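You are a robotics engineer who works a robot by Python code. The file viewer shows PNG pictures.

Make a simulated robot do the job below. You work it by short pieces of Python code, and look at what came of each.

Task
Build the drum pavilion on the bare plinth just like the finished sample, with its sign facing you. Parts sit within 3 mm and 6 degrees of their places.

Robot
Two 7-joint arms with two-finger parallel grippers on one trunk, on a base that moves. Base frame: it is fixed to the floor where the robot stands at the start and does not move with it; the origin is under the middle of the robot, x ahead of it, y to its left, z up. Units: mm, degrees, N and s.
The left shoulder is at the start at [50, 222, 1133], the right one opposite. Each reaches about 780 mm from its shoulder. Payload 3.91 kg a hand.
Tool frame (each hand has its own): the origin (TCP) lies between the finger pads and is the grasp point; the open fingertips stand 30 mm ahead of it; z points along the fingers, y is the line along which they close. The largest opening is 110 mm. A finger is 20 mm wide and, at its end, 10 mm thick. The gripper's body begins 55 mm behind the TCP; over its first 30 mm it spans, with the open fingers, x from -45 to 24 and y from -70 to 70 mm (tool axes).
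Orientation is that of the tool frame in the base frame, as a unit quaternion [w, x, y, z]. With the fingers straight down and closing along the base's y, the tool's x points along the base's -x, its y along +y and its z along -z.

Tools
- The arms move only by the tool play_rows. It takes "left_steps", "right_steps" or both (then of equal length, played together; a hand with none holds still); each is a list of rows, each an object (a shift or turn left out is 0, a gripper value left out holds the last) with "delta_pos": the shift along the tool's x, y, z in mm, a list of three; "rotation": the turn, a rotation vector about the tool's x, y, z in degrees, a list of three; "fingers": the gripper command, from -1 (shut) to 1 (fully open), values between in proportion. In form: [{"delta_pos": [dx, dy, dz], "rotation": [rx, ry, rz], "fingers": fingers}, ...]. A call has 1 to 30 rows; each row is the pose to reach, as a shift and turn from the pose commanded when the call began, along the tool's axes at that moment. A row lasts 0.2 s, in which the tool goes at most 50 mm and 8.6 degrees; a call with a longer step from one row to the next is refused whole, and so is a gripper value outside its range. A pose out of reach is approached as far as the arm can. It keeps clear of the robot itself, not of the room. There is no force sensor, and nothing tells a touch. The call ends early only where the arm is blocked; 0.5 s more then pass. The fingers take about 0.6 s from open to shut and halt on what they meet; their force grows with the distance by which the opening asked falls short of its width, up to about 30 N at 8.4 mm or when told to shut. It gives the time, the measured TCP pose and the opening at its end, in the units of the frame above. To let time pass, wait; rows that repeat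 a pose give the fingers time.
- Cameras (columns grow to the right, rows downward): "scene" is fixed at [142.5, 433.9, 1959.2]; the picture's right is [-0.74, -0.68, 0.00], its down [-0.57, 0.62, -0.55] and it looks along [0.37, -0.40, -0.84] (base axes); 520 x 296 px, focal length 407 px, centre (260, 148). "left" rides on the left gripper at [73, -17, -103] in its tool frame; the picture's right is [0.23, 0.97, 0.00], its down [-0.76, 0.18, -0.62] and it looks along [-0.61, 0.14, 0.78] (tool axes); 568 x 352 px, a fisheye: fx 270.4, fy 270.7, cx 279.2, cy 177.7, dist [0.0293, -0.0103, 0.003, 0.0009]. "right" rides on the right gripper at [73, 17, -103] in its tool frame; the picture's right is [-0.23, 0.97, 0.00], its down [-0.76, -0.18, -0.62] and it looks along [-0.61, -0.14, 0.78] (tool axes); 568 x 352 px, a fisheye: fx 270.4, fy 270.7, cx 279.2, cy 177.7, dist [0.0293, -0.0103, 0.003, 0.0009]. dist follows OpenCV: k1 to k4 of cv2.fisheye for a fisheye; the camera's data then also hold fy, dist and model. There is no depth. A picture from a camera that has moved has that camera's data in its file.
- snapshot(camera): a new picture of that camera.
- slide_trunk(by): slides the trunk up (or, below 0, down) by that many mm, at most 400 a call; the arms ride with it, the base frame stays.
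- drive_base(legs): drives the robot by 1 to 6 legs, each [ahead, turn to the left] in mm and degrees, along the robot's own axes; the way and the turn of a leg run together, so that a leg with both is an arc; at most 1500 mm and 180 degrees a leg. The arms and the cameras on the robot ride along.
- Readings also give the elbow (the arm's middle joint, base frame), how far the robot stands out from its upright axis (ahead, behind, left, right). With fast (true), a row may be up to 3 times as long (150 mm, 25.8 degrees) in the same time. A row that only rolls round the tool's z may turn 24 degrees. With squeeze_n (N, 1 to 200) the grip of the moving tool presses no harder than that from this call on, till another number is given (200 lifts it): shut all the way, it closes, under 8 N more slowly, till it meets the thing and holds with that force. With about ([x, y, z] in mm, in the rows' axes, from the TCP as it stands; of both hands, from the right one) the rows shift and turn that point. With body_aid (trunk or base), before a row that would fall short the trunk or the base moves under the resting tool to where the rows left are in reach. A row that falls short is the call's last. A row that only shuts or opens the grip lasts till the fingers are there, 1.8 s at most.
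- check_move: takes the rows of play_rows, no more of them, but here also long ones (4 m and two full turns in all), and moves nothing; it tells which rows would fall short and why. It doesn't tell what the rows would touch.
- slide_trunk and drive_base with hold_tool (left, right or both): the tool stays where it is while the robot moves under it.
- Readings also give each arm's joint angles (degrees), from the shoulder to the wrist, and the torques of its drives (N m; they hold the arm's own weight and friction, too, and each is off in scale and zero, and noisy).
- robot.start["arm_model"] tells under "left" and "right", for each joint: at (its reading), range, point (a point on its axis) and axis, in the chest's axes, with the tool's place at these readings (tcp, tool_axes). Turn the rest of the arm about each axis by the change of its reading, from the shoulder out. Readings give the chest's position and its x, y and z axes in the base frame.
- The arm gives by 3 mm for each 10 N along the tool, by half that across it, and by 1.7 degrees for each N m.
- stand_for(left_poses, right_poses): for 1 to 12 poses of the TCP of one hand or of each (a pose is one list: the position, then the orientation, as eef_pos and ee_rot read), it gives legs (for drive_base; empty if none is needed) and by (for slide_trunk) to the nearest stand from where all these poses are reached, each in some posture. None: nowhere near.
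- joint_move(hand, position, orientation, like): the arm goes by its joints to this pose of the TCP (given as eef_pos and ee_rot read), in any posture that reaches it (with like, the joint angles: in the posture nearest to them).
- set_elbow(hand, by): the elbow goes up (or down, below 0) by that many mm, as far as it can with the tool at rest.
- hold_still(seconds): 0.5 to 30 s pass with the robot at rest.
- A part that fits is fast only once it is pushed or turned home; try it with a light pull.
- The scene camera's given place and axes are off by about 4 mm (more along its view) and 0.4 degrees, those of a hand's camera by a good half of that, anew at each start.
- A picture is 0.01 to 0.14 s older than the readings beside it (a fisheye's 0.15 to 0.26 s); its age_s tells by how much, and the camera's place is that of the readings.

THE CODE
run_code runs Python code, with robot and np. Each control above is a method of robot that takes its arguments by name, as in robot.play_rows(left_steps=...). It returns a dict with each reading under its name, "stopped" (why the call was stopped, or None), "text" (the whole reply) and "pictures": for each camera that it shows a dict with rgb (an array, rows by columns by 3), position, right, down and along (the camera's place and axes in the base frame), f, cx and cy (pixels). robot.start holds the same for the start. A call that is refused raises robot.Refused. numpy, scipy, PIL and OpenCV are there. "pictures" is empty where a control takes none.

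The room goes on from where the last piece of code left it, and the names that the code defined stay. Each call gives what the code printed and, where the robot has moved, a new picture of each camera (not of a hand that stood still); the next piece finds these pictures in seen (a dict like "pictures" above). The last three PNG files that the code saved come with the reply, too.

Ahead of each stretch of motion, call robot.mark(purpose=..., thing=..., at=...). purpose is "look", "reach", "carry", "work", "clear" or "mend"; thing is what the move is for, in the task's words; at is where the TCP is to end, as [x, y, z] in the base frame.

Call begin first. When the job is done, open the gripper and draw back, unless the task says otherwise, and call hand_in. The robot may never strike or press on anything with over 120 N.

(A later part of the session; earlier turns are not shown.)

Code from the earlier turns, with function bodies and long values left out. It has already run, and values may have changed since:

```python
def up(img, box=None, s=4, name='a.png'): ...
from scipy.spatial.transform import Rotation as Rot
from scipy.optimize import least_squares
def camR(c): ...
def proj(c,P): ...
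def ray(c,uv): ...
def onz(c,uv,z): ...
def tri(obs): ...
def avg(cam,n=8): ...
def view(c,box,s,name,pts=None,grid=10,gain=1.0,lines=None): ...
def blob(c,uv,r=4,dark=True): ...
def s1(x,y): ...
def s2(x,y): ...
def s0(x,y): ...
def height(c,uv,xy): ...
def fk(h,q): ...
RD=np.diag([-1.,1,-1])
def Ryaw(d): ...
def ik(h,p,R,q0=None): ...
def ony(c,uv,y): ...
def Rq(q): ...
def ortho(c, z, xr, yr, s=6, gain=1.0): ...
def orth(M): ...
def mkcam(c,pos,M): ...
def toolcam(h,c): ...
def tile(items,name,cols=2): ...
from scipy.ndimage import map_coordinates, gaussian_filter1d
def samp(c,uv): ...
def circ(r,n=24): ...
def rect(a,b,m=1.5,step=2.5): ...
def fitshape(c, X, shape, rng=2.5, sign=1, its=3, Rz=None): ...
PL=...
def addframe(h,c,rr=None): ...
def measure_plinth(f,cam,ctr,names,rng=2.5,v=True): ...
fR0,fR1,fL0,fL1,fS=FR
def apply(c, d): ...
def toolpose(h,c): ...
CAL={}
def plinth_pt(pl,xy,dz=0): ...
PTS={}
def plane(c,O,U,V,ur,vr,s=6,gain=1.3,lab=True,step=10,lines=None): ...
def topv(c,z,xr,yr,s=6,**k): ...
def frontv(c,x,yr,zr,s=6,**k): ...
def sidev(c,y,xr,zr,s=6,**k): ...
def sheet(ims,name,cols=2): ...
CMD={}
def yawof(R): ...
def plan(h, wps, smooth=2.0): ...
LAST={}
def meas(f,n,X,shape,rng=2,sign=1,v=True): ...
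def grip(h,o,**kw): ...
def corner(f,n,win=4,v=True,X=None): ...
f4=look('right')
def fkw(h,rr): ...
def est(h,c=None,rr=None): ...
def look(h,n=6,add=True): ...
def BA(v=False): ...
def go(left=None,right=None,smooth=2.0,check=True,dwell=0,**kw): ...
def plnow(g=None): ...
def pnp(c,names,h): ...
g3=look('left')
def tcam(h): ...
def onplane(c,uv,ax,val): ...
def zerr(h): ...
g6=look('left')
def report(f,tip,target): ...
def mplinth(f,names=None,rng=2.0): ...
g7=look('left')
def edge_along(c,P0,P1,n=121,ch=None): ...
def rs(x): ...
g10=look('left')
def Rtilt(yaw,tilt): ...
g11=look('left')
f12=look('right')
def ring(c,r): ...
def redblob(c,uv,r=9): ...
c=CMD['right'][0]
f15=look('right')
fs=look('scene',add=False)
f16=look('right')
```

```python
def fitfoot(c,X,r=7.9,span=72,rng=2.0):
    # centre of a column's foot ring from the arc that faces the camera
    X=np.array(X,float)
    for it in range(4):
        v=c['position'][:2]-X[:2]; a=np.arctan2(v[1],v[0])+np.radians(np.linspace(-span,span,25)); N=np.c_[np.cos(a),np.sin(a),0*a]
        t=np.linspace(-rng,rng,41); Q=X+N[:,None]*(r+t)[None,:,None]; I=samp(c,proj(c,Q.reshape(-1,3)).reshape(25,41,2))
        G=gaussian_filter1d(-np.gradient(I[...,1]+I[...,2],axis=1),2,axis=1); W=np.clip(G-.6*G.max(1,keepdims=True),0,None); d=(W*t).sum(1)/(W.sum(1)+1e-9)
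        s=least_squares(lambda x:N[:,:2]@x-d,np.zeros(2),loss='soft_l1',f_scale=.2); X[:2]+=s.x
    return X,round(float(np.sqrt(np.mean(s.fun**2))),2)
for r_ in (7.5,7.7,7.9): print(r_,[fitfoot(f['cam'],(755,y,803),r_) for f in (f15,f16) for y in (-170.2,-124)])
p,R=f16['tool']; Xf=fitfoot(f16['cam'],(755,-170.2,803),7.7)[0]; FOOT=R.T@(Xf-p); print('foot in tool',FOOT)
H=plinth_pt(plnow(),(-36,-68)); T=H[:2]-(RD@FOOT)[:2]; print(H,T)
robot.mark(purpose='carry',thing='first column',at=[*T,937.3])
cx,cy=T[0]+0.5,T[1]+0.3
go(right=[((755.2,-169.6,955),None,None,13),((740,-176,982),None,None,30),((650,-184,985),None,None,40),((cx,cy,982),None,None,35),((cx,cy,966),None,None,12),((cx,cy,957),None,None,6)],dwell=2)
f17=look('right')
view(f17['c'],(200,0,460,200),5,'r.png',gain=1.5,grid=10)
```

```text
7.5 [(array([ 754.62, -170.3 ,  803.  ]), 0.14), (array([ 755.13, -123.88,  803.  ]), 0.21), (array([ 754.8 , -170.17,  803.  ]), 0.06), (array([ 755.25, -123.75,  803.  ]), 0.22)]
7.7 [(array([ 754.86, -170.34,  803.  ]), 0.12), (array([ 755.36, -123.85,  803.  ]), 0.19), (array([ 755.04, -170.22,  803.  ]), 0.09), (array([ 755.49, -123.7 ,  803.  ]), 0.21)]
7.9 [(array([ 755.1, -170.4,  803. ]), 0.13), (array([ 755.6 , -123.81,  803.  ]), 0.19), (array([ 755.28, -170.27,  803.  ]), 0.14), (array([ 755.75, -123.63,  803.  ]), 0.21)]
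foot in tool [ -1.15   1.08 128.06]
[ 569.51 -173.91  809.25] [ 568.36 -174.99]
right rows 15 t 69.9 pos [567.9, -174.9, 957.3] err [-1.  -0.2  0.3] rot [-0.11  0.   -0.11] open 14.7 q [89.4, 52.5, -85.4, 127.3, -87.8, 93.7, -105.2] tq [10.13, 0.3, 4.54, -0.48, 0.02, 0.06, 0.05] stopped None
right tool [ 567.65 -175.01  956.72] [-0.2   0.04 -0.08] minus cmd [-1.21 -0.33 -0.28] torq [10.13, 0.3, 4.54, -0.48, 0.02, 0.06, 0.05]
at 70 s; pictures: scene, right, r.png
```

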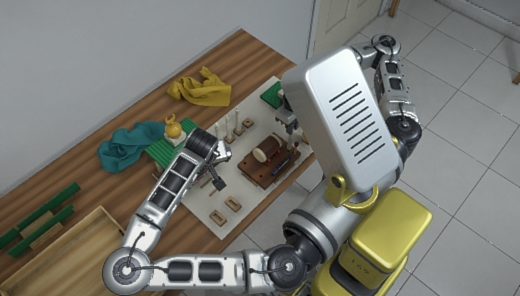

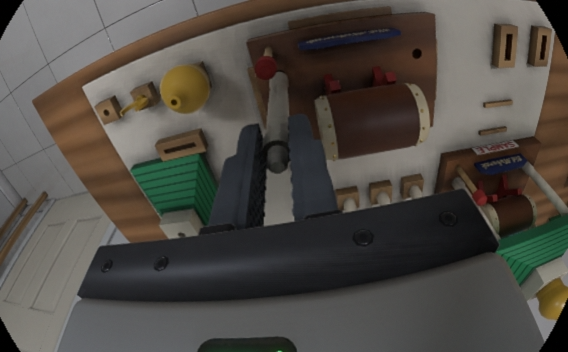

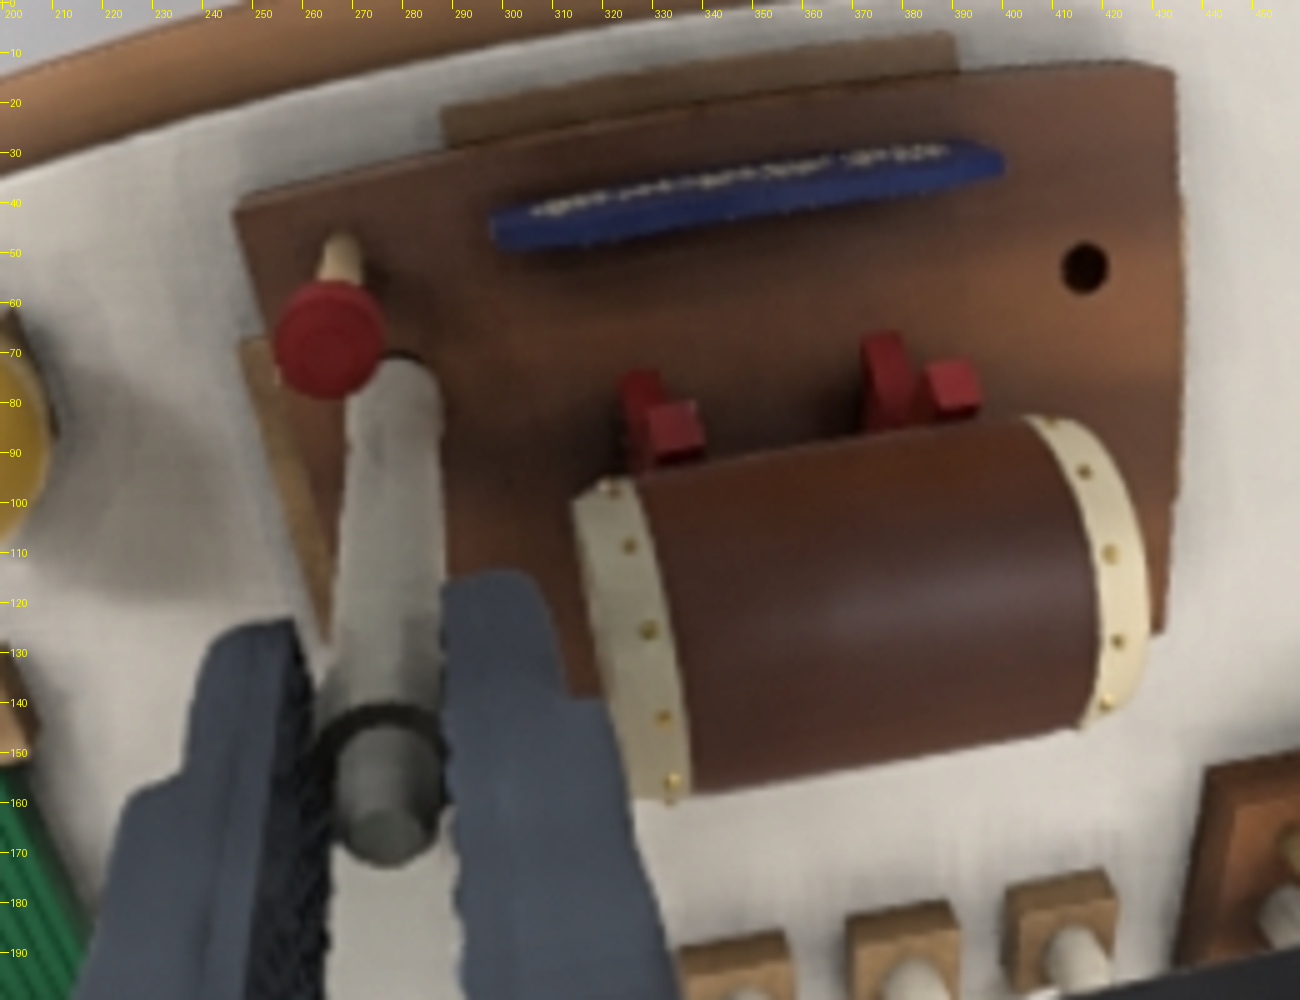

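```python
def edgeoff(c,P,N,rng=2.0,sign=1):
    t=np.linspace(-rng,rng,41); Q=P[:,None]+N[:,None]*t[None,:,None]; uv=proj(c,Q.reshape(-1,3)).reshape(len(P),41,2); I=samp(c,uv)
    G=gaussian_filter1d(np.gradient(I.sum(2),axis=1)*sign,2,axis=1); m=G.max(1); W=np.clip(G-.6*m[:,None],0,None); d=(W*t).sum(1)/(W.sum(1)+1e-9)
    inside=(uv.min((1,2))>1)&(uv[...,0].max(1)<566)&(uv[...,1].max(1)<350)
    return d,m*40/(2*rng),I,inside
def pledges(c,pl,dims):
    out={}
    Rz=Rot.from_euler('z',pl[3],degrees=True).as_matrix()
    for k,(n,u) in {'L':((0,1,0),np.arange(-70,47,3.)),'R':((0,-1,0),np.arange(-70,47,3.)),'B':((1,0,0),np.arange(-86,87,3.)),'F':((-1,0,0),np.arange(-86,87,3.))}.items():
        n=np.array(n,float); tv=np.array([1,0,0.]) if k in 'LR' else np.array([0,1,0.])
        P=(n*dims[k]+tv*u[:,None])@Rz.T+pl[:3]; N=np.tile(Rz@n,(len(u),1))
        if np.dot(c['position']-P[0],N[0])>-3: continue
        d,m,I,ins=edgeoff(c,P,N,2.5)
        a=I[:,:6].mean(1); b=I[:,-6:].mean(1)
        ok=ins&(a[:,0]>1.25*a[:,2])&(b[:,2]>.8*b[:,0])&(b.sum(1)>1.5*a.sum(1))&(a[:,0]<2.6*a[:,1])
        if ok.sum()>2: out[k]=(u[ok],d[ok],P[ok],N[ok])
    return out
DIM=dict(L=90,R=90,B=50,F=74.5)
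for f in (fR1,fL1,f4,g3,g6,g7,g10,f12):
    e=pledges(f['cam'],plnow(f.get('g',0)),DIM); print(f['h'],{k:(len(v[0]),round(float(np.median(v[1])),2),round(float(v[1].std()),2)) for k,v in e.items()})
```

```text
right {'L': (13, -0.26, 0.24), 'R': (12, 0.01, 0.17), 'B': (25, 0.49, 0.24)}
left {'R': (18, -0.63, 0.29), 'B': (24, 0.33, 0.22)}
right {'R': (29, -0.38, 0.18), 'B': (48, 0.95, 0.42), 'F': (4, -0.35, 0.08)}
left {'L': (39, -0.23, 0.08), 'R': (8, -0.18, 0.06), 'B': (34, 0.33, 0.17)}
left {'L': (39, 1.34, 0.96), 'R': (28, -0.23, 0.2), 'B': (30, 0.26, 0.13)}
left {'L': (39, 0.51, 0.5), 'R': (29, -0.24, 0.11), 'B': (30, 0.25, 0.14)}
left {'L': (36, 0.18, 0.28), 'R': (9, -0.03, 0.11)}
right {'R': (19, -0.18, 1.0), 'B': (7, 0.34, 0.16), 'F': (14, -0.2, 0.16)}
at 70 s; pictures: none, as the robot has not moved
```

```python
DIM=dict(L=89.8,R=89.8,B=50.3,F=74.3); PLN=[np.array([606.2,-106.5,CAL['pl'][2],-0.15])]
def localfit(f,holes,v=True):
    c=f['cam']; pl=PLN[0].copy(); pl[2]=CAL['pl'][2]; p0=pl.copy()
    for it in range(3):
        Rz=Rot.from_euler('z',pl[3],degrees=True).as_matrix(); A=[];b=[];w=[]; info={}
        def row(P,N):
            r=P-pl[:3]; vw=(P-c['position']); 
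            return [N[0],N[1],-(N[:2]@vw[:2])/vw[2],np.radians(1)*(-r[1]*N[0]+r[0]*N[1])]
        for n in holes:
            X0=plinth_pt(pl,PL[n][0]); X,g,e=fitshape(c,X0,PL[n][1],rng=2,its=3,Rz=Rz)
            if e<.3 and abs(g)<.6:
                for N in np.eye(3)[:2]: A.append(row(X0,N)); b.append((X-X0)@N); w.append(1/.12)
                info[n]=(X-X0).round(2)[:2].tolist()
        for k,(u,d,P,N) in pledges(c,pl,DIM).items():
            keep=np.abs(d-np.median(d))<.6; info[k]=(int(keep.sum()),round(float(np.median(d)),2))
            for i in np.where(keep)[0]: A.append(row(P[i],N[i])); b.append(d[i]); w.append(1/(.15*np.sqrt(max(keep.sum(),8))))
        for j,sd in enumerate((2,2,.6,.4)): A.append(np.eye(4)[j]); b.append(p0[j]-pl[j]); w.append(1/sd)
        A=np.array(A);b=np.array(b);w=np.array(w); s=least_squares(lambda x:(A@x-b)*w,np.zeros(4),loss='soft_l1',f_scale=1.5); pl+=s.x
    if v: print('plinth as seen',pl,info)
    f['pl']=pl; return pl
def footcheck(f,hole,holes,ztcp=128.06):
    pl=localfit(f,holes); p,R=f['tool']; H=plinth_pt(pl,PL[hole][0])
    X,e=fitfoot(f['cam'],p+R@FOOT,7.7); top=p+R@[FOOT[0],0,18]; ax=(X-top)/np.linalg.norm(X-top); tip=X+ax*16.2
    print('foot',X,e,'in tool',R.T@(X-p),'tip',tip,'hole',H,'move',H-tip)
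    sheet([topv(f['cam'],pl[2],(H[0]-14,H[0]+16),(H[1]-15,H[1]+15),18,gain=2,step=2,lines=[ring(H,5.1)]),topv(f['cam'],X[2],(H[0]-14,H[0]+16),(H[1]-15,H[1]+15),18,gain=2,step=2,lines=[ring(X,7.7)])],'a.png',2)
    return H-tip
m=footcheck(f17,'FR',['FL'])
```

```text
plinth as seen [ 606.86 -106.07  809.21    0.31] {'FL': [0.0, -0.16], 'L': (22, 0.25), 'R': (7, -0.02)}
foot [ 568.96 -173.68  828.65] 0.5 in tool [ -1.4    1.79 128.06] tip [ 568.98 -173.48  812.45] hole [ 571.23 -174.26  809.21] move [ 2.25 -0.78 -3.25]
at 70 s; pictures: a.png
```

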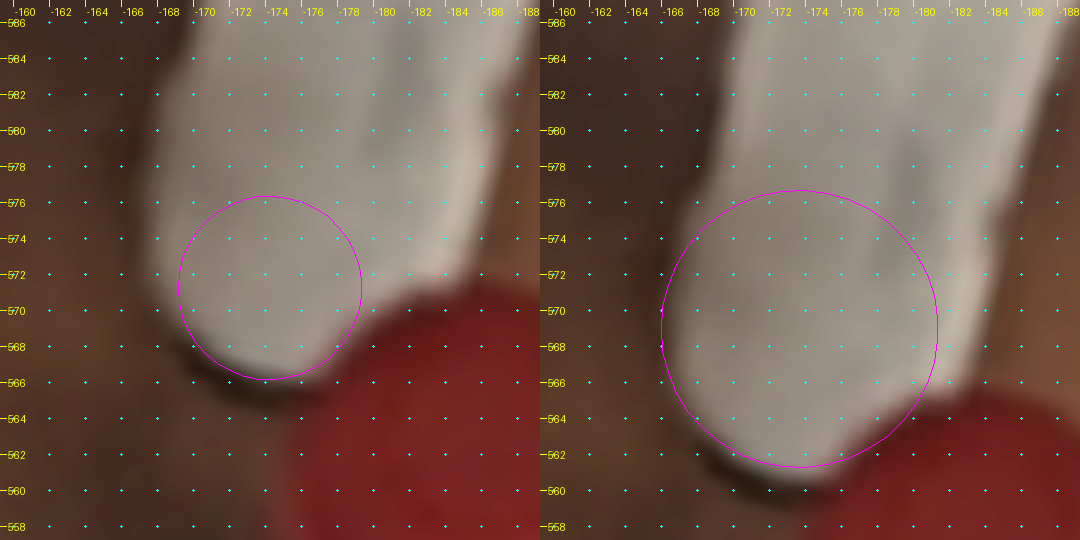

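```python
c=CMD['right'][0]; xy=(c[0]+0.9,c[1]+0.1)
go(right=[((*xy,955),None,None,3),((*xy,947),None,None,4)],smooth=1)
e=zerr('right'); print('zerr',e)
if e<1.5:
    go(right=[((*xy,936.3),None,None,4)],smooth=1); print('zerr',zerr('right'))
f18=look('right',add=False)
view(f18['c'],(230,50,330,180),8,'r.png',gain=1.8,grid=5)
```

```text
right rows 4 t 71.0 pos [570.5, -174.6, 946.6] err [ 0.7 -0.  -0.4] rot [-0.11  0.   -0.11] open 14.7 q [88.2, 52.3, -86.2, 127.0, -89.5, 92.8, -105.3] tq [9.67, -0.39, 4.37, -0.33, -0.07, -0.02, 0.09] stopped None
zerr -0.8127239625088123
right rows 4 t 72.0 pos [569.8, -173.3, 937.5] err [0.  1.3 1.2] rot [-0.11  0.   -0.11] open 14.7 q [86.9, 52.4, -87.0, 127.1, -91.3, 91.8, -105.4] tq [8.89, 0.31, 3.9, 0.04, -0.13, -0.02, 0.1] stopped None
zerr 0.8211314261621965
right tool [ 569.22 -174.17  937.12] [-0.2   0.01 -0.08] minus cmd [-0.54  0.42  0.82] torq [8.89, 0.31, 3.9, 0.04, -0.13, -0.02, 0.1]
at 72 s; pictures: scene, right, r.png
```

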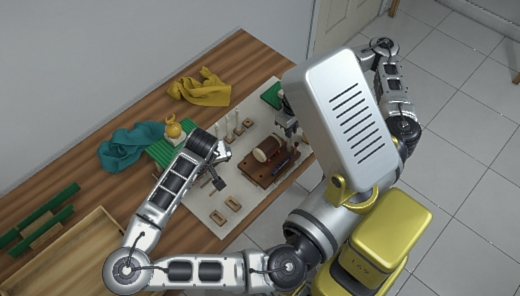

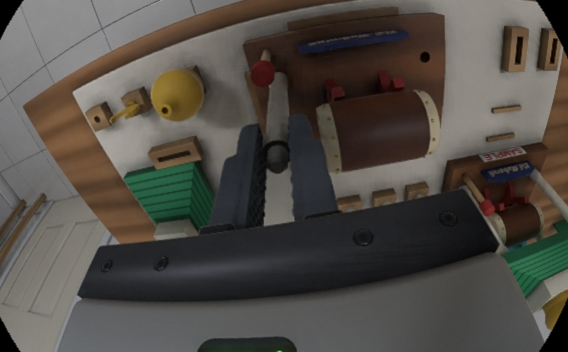

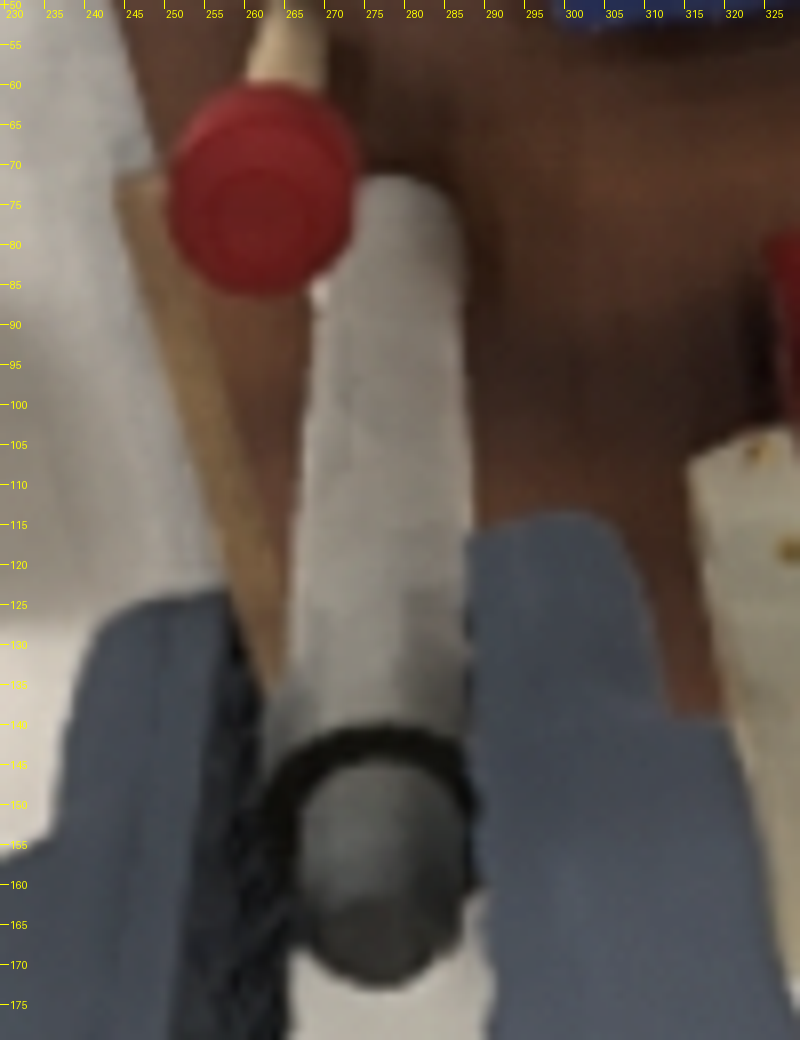

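```python
robot.mark(purpose='clear',thing='first column',at=[570,-174.5,985])
grip('right',28)
c=CMD['right'][0]
robot.mark(purpose='reach',thing='second column',at=[755,-31.8,931])
go(right=[((c[0],c[1],980),None,None,20),((595,-155,995),None,None,35),((755.3,-31.5,992),None,None,45),((755.3,-31.5,955),None,None,20),((755.3,-31.5,930.5),None,None,12)])
grip('right',0)
f19=look('right'); f19['g']=3
def getfoot(f,y):
    p,R=f['tool']; Xf,e=fitfoot(f['cam'],(755,y,803),7.7); F=R.T@(Xf-p); print('foot',Xf,e,'in tool',F); return F
FOOT=getfoot(f19,-31.8)
view(f19['c'],(130,20,430,200),4.2,'r.png',gain=1.4,grid=10)
gl=look('left',add=False); view(gl['c'],(20,0,200,140),7,'l.png',gain=1.3,grid=10)
```

```text
right grip t 72.6 pos [569.4, -174.9, 935.0] err [-0.4 -0.3 -1.3] open 27.7 None
right rows 14 t 75.9 pos [754.0, -31.1, 930.9] err [-1.3  0.4  0.4] rot [-0.11 -0.11 -0.11] open 27.7 q [88.2, 10.1, -88.6, 65.2, -92.2, 90.4, -124.9] tq [15.35, -0.49, 4.5, -0.31, -0.04, -0.05, 0.01] stopped None
right grip t 76.4 pos [754.0, -31.0, 930.8] err [-1.3  0.5  0.3] open 14.7 None
right tool [754.12 -30.99 930.87] [-0.17 -0.07 -0.06] minus cmd [-1.18  0.51  0.37] torq [15.78, -0.19, 4.56, 0.0, 0.01, 0.03, 0.05]
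foot [755.47 -31.86 803.  ] 0.14 in tool [ -1.18  -0.5  127.87]
left tool [ 616.3   132.07 1053.88] [ -5.44 -19.59 -29.73] minus cmd [ 1.3   2.07 -1.12] torq [10.57, -1.35, 5.4, -1.05, -0.12, -0.28, 0.0]
at 76 s; pictures: scene, right, r.png, l.png
```

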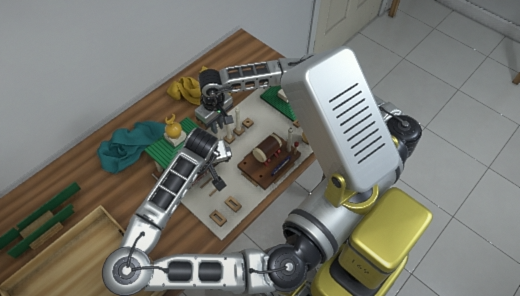

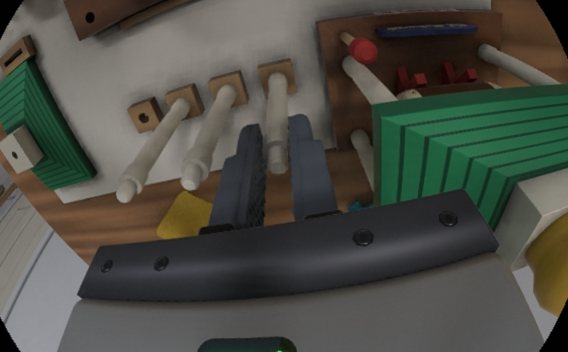

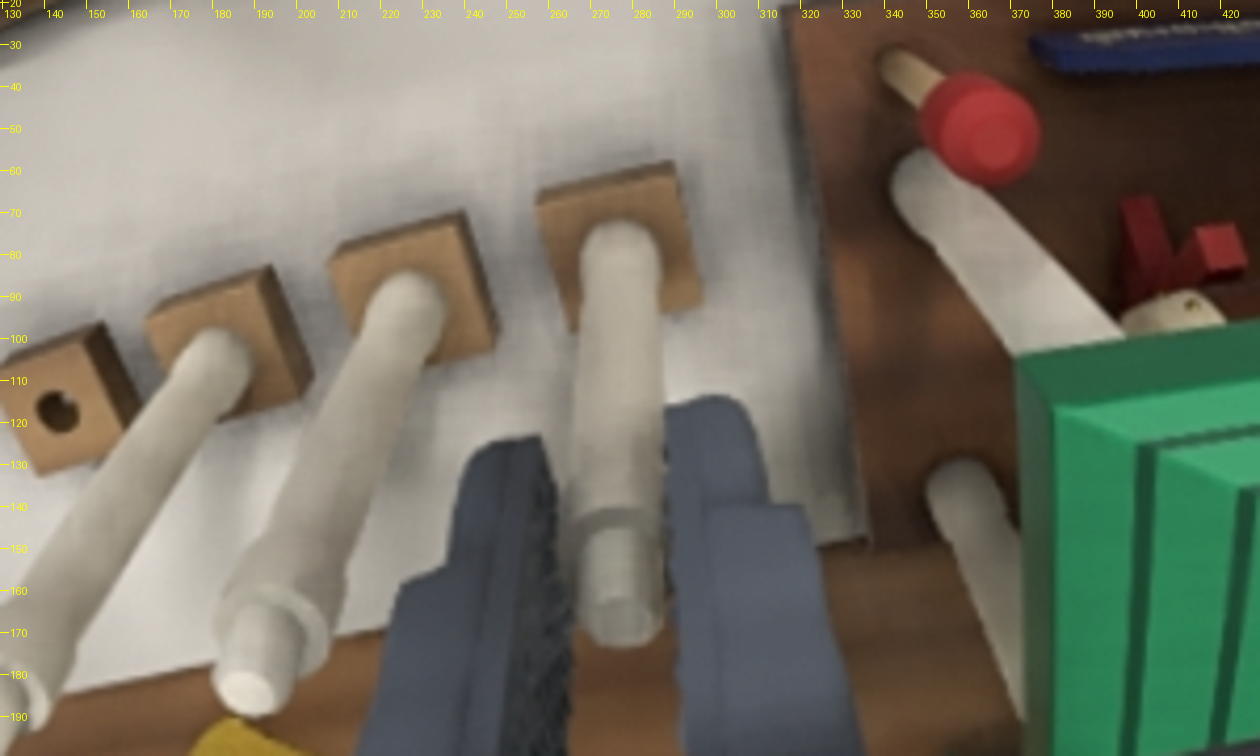

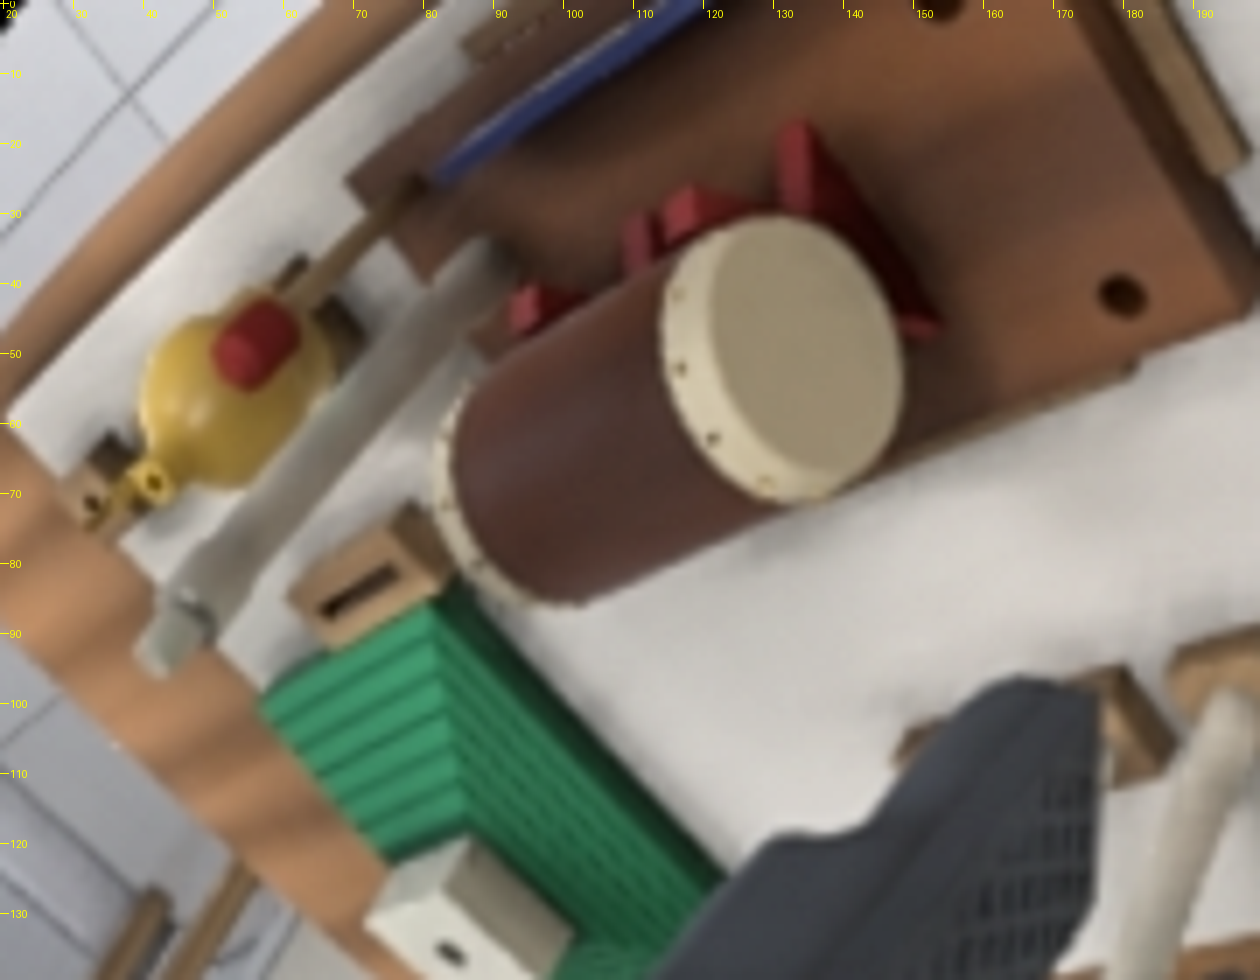

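```python
def colcarry(hole,via,name,bias=(0.5,0.1)):
    H=plinth_pt(PLN[0],PL[hole][0]); R=Rot.from_rotvec([-0.18,0.02,0],degrees=True).as_matrix()@RD
    T=H[:2]-(R@[FOOT[0]*1.13,FOOT[1]*1.13,144])[:2]; print('hole',H,'tool target',T)
    robot.mark(purpose='carry',thing=name,at=[*T,937.3]); cx,cy=T+bias; c=CMD['right'][0]; dz=FOOT[2]-128.06
    go(right=[((c[0]+.4,c[1],955),None,None,13)]+via+[((cx,cy,982),None,None,35),((cx,cy,966),None,None,12),((cx,cy,957+dz),None,None,6)],dwell=2)
    return look('right')
colvia=[((740,-30,982),None,None,30),((650,-28,985),None,None,40)]
f20=colcarry('FL',colvia,'second column')
view(f20['c'],(100,0,360,200),5,'r.png',gain=1.5,grid=10)
m=footcheck(f20,'FL',[])
```

```text
hole [570.38 -38.41 809.25] tool target [569.09 -37.39]
right rows 15 t 79.5 pos [569.2, -37.9, 957.8] err [-0.4 -0.6  1. ] rot [-0.11  0.   -0.11] open 14.7 q [89.5, 23.8, -86.1, 115.3, -88.8, 93.7, -88.5] tq [11.55, 0.0, 4.87, -0.14, -0.04, 0.0, 0.06] stopped None
right tool [568.66 -37.2  956.76] [-0.15  0.03 -0.08] minus cmd [-0.93  0.09 -0.05] torq [11.55, 0.0, 4.87, -0.14, -0.04, 0.0, 0.06]
plinth as seen [ 606.2  -106.27  809.23   -0.2 ] {'R': (16, -0.02)}
foot [569.3  -37.74 828.89] 0.1 in tool [ -0.7   -0.21 127.87] tip [569.22 -37.81 812.69] hole [570.44 -38.14 809.23] move [ 1.22 -0.32 -3.45]
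at 80 s; pictures: scene, right, r.png, a.png
```

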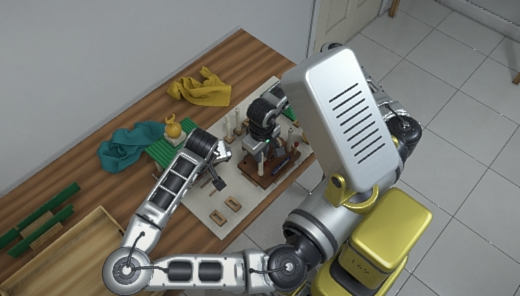

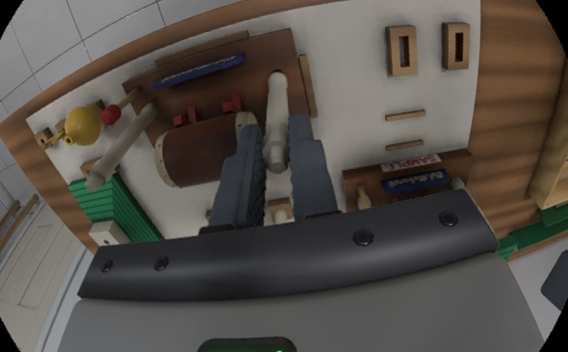

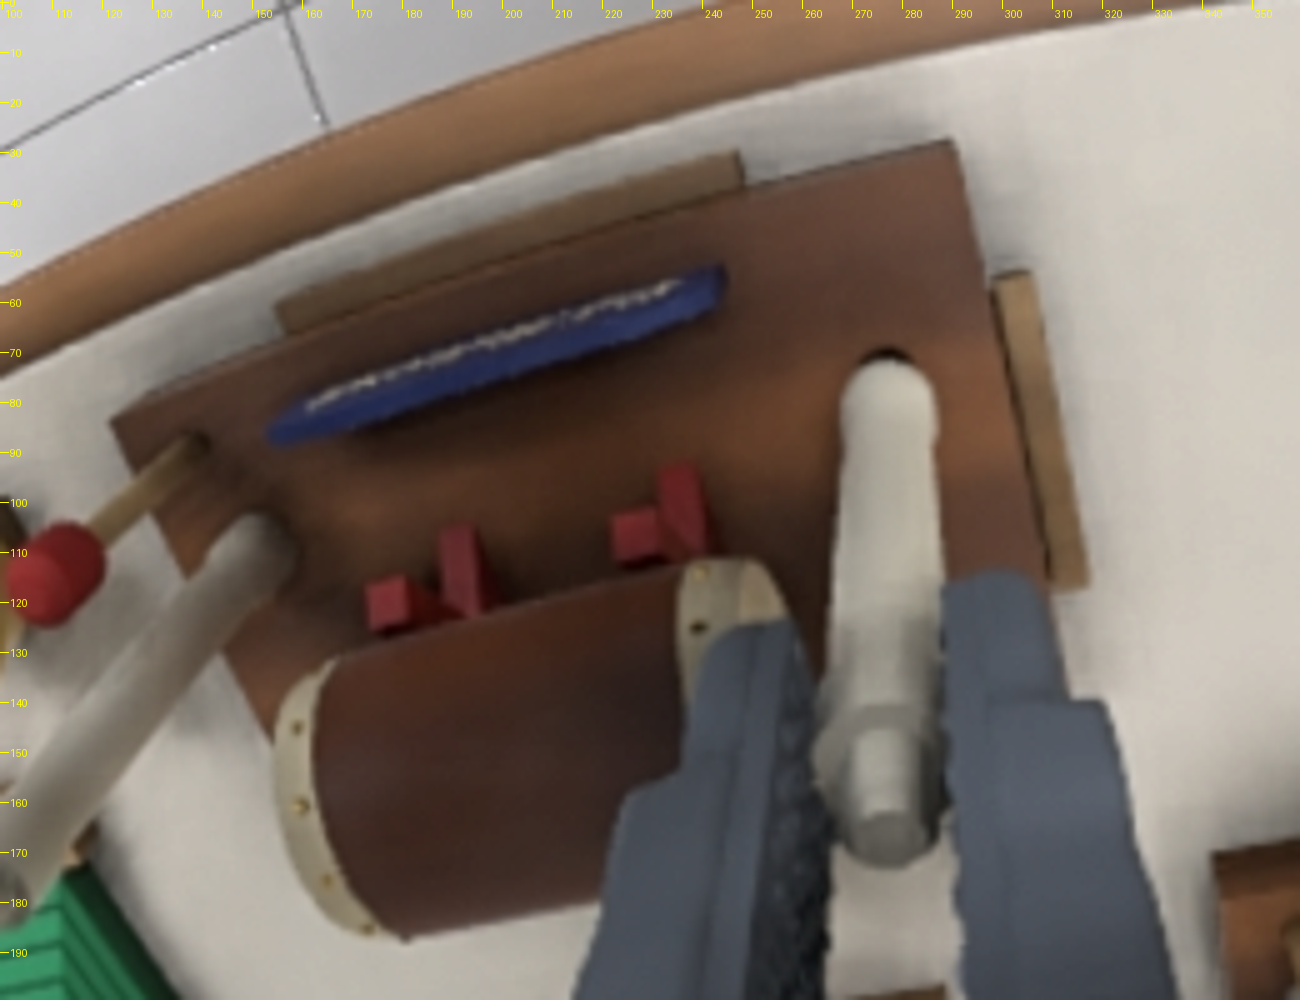

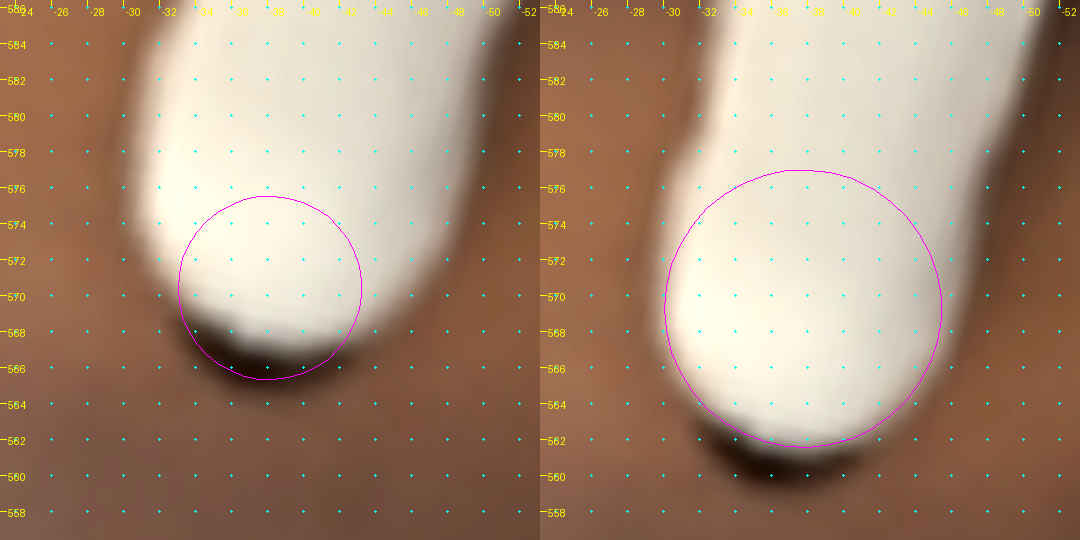

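```python
def colinsert(dx,dy):
    c=CMD['right'][0]; xy=(c[0]+dx,c[1]+dy); dz=FOOT[2]-128.06
    go(right=[((*xy,955+dz),None,None,3),((*xy,947+dz),None,None,4)],smooth=1)
    e=zerr('right'); print('zerr',e)
    if e<1.5:
        go(right=[((*xy,936.3+dz),None,None,4)],smooth=1); print('zerr',zerr('right'),est('right')[0]); return True
    return False
ok=colinsert(0.1,-0.1)
```

```text
right rows 4 t 80.6 pos [568.8, -38.2, 946.3] err [-0.9 -0.8 -0.5] rot [-0.23 -0.11 -0.11] open 14.7 q [88.9, 23.8, -87.5, 115.3, -90.1, 92.5, -88.5] tq [11.42, 0.4, 4.88, -0.12, -0.06, -0.08, 0.02] stopped None
zerr -0.9206537901626461
right rows 4 t 81.8 pos [569.9, -37.3, 937.2] err [0.2 0.1 1.1] rot [-0.11 -0.11 -0.11] open 14.7 q [87.9, 24.0, -88.4, 115.5, -91.4, 91.7, -88.5] tq [10.44, -0.63, 4.14, -0.34, -0.12, -0.08, 0.02] stopped None
zerr 0.6035355096258854 [568.82 -37.66 936.71]
at 82 s; pictures: scene, right
```

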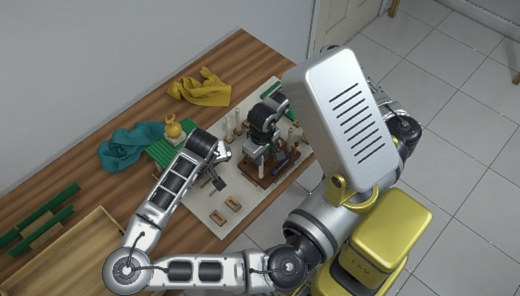

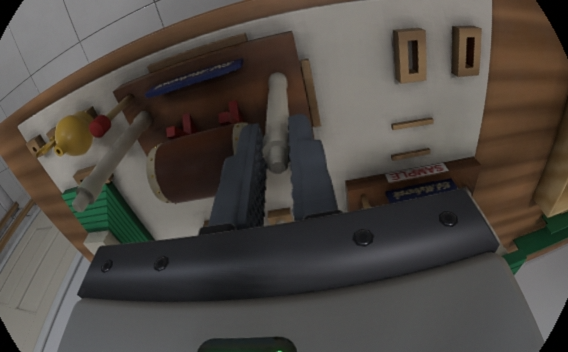

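```python
robot.mark(purpose='clear',thing='second column',at=[569.5,-37.5,985])
grip('right',28)
c=CMD['right'][0]
robot.mark(purpose='reach',thing='third column',at=[755,-77.8,931])
go(right=[((c[0],c[1],980),None,None,20),((595,-43,993),None,None,35),((755.8,-77.9,990),None,None,45),((755.8,-77.9,955),None,None,20),((755.8,-77.9,930.5),None,None,12)])
grip('right',0)
f21=look('right'); FOOT=getfoot(f21,-77.8)
assert 13.5<LAST['r']['right_opening']<16 and np.abs(FOOT[:2]).max()<2.5
PLN[0][:2]=[605.7,-106.3]
f22=colcarry('BL',[((742,-70,982),None,None,30),((690,-40,985),None,None,40)],'third column')
view(f22['c'],(100,0,360,200),5,'r.png',gain=1.5,grid=10)
m=footcheck(f22,'BL',[])
```

```text
right grip t 82.4 pos [567.6, -37.2, 935.8] err [-2.1  0.2 -0.3] open 28.7 None
right rows 13 t 85.6 pos [756.8, -77.1, 930.7] err [1.  0.8 0.2] rot [-0.11 -0.11 -0.11] open 28.7 q [87.4, 17.7, -87.4, 70.5, -93.1, 91.0, -127.2] tq [15.74, 0.37, 4.89, 0.12, 0.02, 0.01, 0.04] stopped None
right grip t 86.1 pos [756.8, -77.1, 930.8] err [1.  0.8 0.3] open 14.8 None
right tool [756.11 -77.39 930.74] [-0.19 -0.05 -0.06] minus cmd [0.31 0.51 0.24] torq [15.45, 0.17, 4.75, 0.0, -0.01, 0.04, 0.05]
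foot [755.69 -78.54 803.  ] 0.17 in tool [  0.53  -0.72 127.74]
hole [641.88 -38.39 809.25] tool target [642.53 -37.13]
right rows 13 t 88.8 pos [642.8, -38.0, 957.3] err [-0.2 -1.   0.6] rot [-0.11 -0.11 -0.11] open 14.8 q [90.5, 21.5, -87.0, 99.0, -89.2, 93.3, -102.4] tq [13.06, -0.44, 5.19, -0.29, 0.0, 0.04, 0.04] stopped None
right tool [642.83 -37.25 957.31] [-0.21 -0.09 -0.14] minus cmd [-0.19 -0.21  0.63] torq [13.06, -0.44, 5.19, -0.29, 0.0, 0.04, 0.04]
plinth as seen [ 607.19 -106.97  809.14   -0.17] {'R': (12, 0.02), 'B': (19, -0.01), 'F': (13, -0.02)}
foot [641.94 -38.01 829.57] 0.09 in tool [  1.1   -0.3  127.74] tip [641.88 -38.11 813.37] hole [643.39 -39.07 809.14] move [ 1.51 -0.96 -4.23]
at 89 s; pictures: scene, right, r.png, a.png
```

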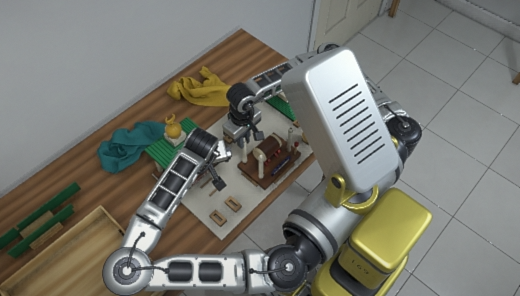

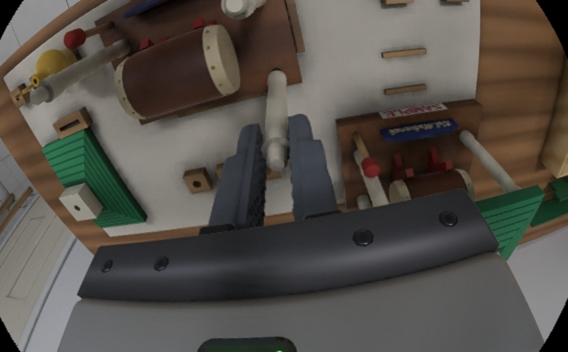

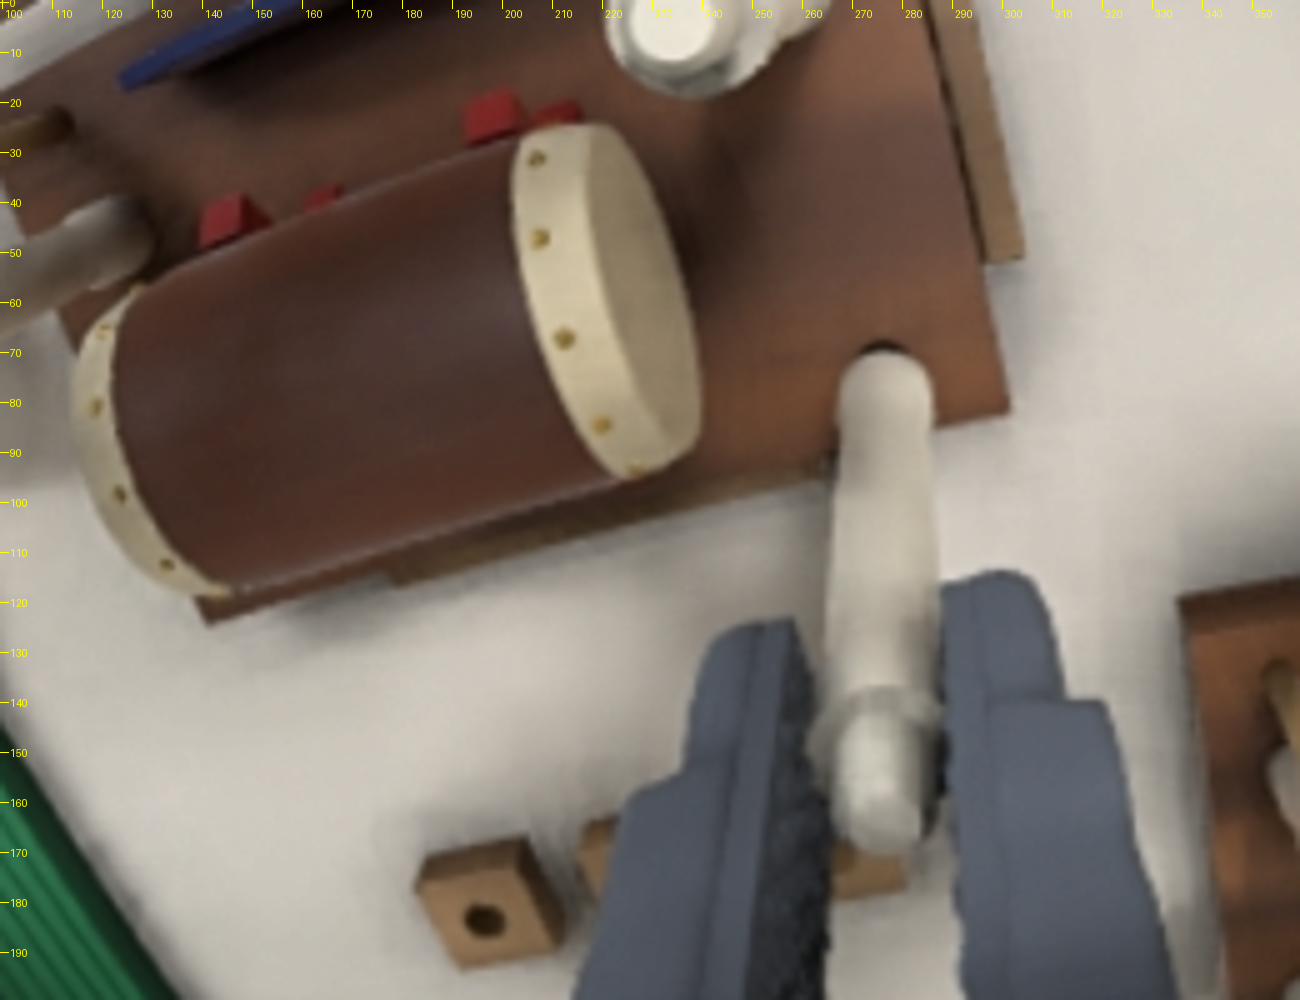

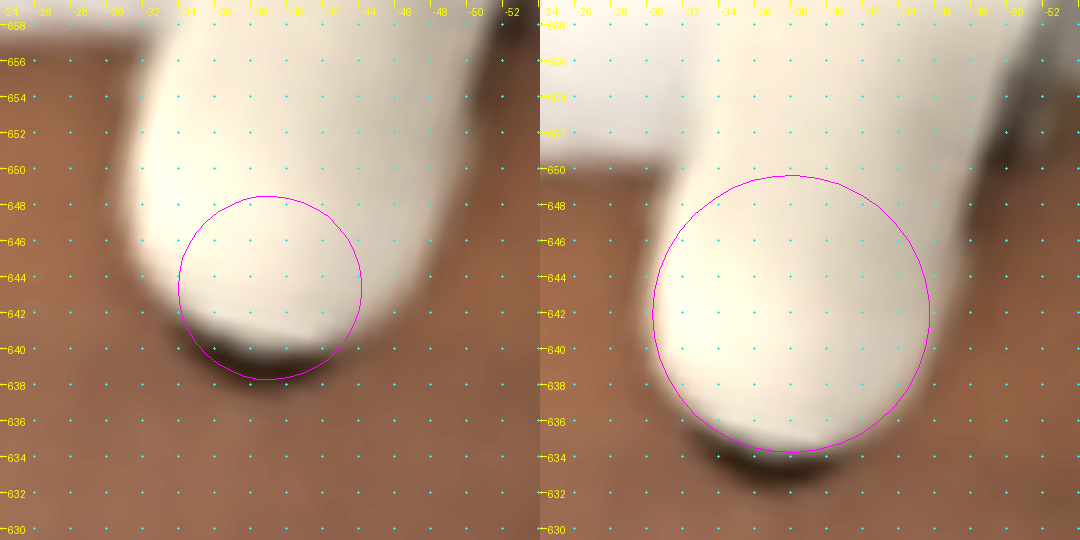

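```python
ok=colinsert(0.6,-0.5)
```

```text
right rows 4 t 89.9 pos [642.8, -38.6, 944.9] err [-0.8 -1.1 -1.8] rot [-0.11  0.   -0.11] open 14.8 q [89.4, 21.6, -87.7, 98.9, -90.3, 92.3, -102.7] tq [13.14, 0.4, 5.17, 0.08, -0.03, -0.05, 0.06] stopped None
zerr -1.1183198106547252
right rows 4 t 91.0 pos [643.9, -37.2, 936.7] err [0.3 0.3 0.7] rot [-0.11 -0.11 -0.11] open 14.8 q [88.5, 21.6, -88.4, 98.9, -91.3, 91.5, -102.7] tq [12.55, -0.58, 4.94, -0.45, -0.07, -0.05, 0.0] stopped None
zerr 1.2193900103106898 [643.72 -37.54 937.2 ]
at 91 s; pictures: scene, right
```

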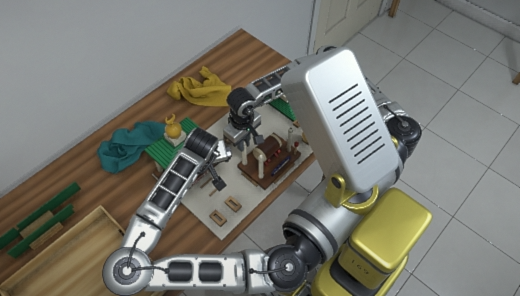

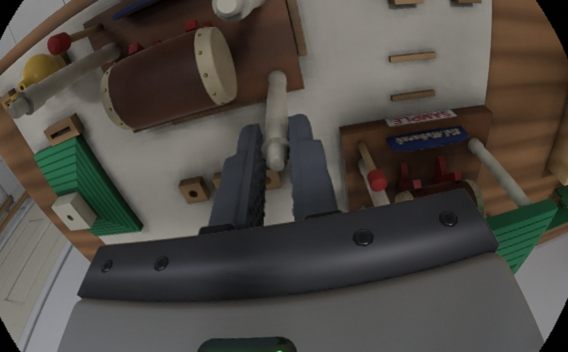

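```python
robot.mark(purpose='clear',thing='third column',at=[643.5,-37.5,985])
grip('right',28)
c=CMD['right'][0]
robot.mark(purpose='reach',thing='fourth column',at=[755,-124,931])
go(right=[((c[0],c[1],980),None,None,20),((663,-53,992),None,None,35),((755.3,-124.1,990),None,None,42),((755.3,-124.1,955),None,None,20),((755.3,-124.1,930.5),None,None,12)])
grip('right',0)
f23=look('right'); FOOT=getfoot(f23,-124)
assert 13.5<LAST['r']['right_opening']<16 and np.abs(FOOT[:2]).max()<2.5
PLN[0][:2]=[606.3,-106.5]
f24=colcarry('BR',[((742,-135,982),None,None,30),((690,-173,985),None,None,40)],'fourth column')
view(f24['c'],(200,0,500,200),4.4,'r.png',gain=1.5,grid=10)
m=footcheck(f24,'BR',[])
```

```text
right grip t 91.6 pos [643.6, -37.5, 935.4] err [-0.   0.  -0.6] open 28.6 None
right rows 12 t 94.9 pos [753.4, -121.5, 931.3] err [-1.9  2.6  0.8] rot [-0.11 -0.11 -0.11] open 28.6 q [87.8, 25.0, -87.6, 75.2, -92.5, 91.0, -129.9] tq [15.66, -0.42, 5.03, -0.27, 0.03, 0.11, 0.02] stopped None
right grip t 95.5 pos [753.4, -121.5, 931.5] err [-1.9  2.6  1. ] open 14.6 None
right tool [ 754.19 -122.24  931.59] [-0.19 -0.09 -0.12] minus cmd [-1.11  1.86  1.09] torq [15.26, -0.26, 4.93, 0.02, 0.01, 0.01, 0.05]
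foot [ 755.39 -123.27  803.  ] 0.09 in tool [ -0.99  -0.61 128.6 ]
hole [ 642.12 -174.59  809.25] tool target [ 641.05 -173.46]
right rows 13 t 98.2 pos [640.6, -174.2, 957.3] err [-1.  -0.8 -0.2] rot [-0.11  0.   -0.11] open 14.6 q [90.0, 45.9, -86.0, 110.0, -88.8, 93.9, -115.9] tq [11.96, 0.29, 5.1, -0.36, 0.0, 0.05, 0.05] stopped None
right tool [ 641.14 -173.33  957.87] [-0.22 -0.03 -0.08] minus cmd [-0.41  0.02  0.34] torq [11.96, 0.29, 5.1, -0.36, 0.0, 0.05, 0.05]
plinth as seen [ 605.77 -106.18  810.72   -0.18] {'L': (11, -0.06), 'R': (7, 0.09), 'B': (15, -0.01)}
foot [ 641.17 -174.28  829.28] 0.14 in tool [  0.03  -0.46 128.6 ] tip [ 641.03 -174.41  813.08] hole [ 641.56 -174.29  810.72] move [ 0.53  0.13 -2.36]
at 98 s; pictures: scene, right, r.png, a.png
```

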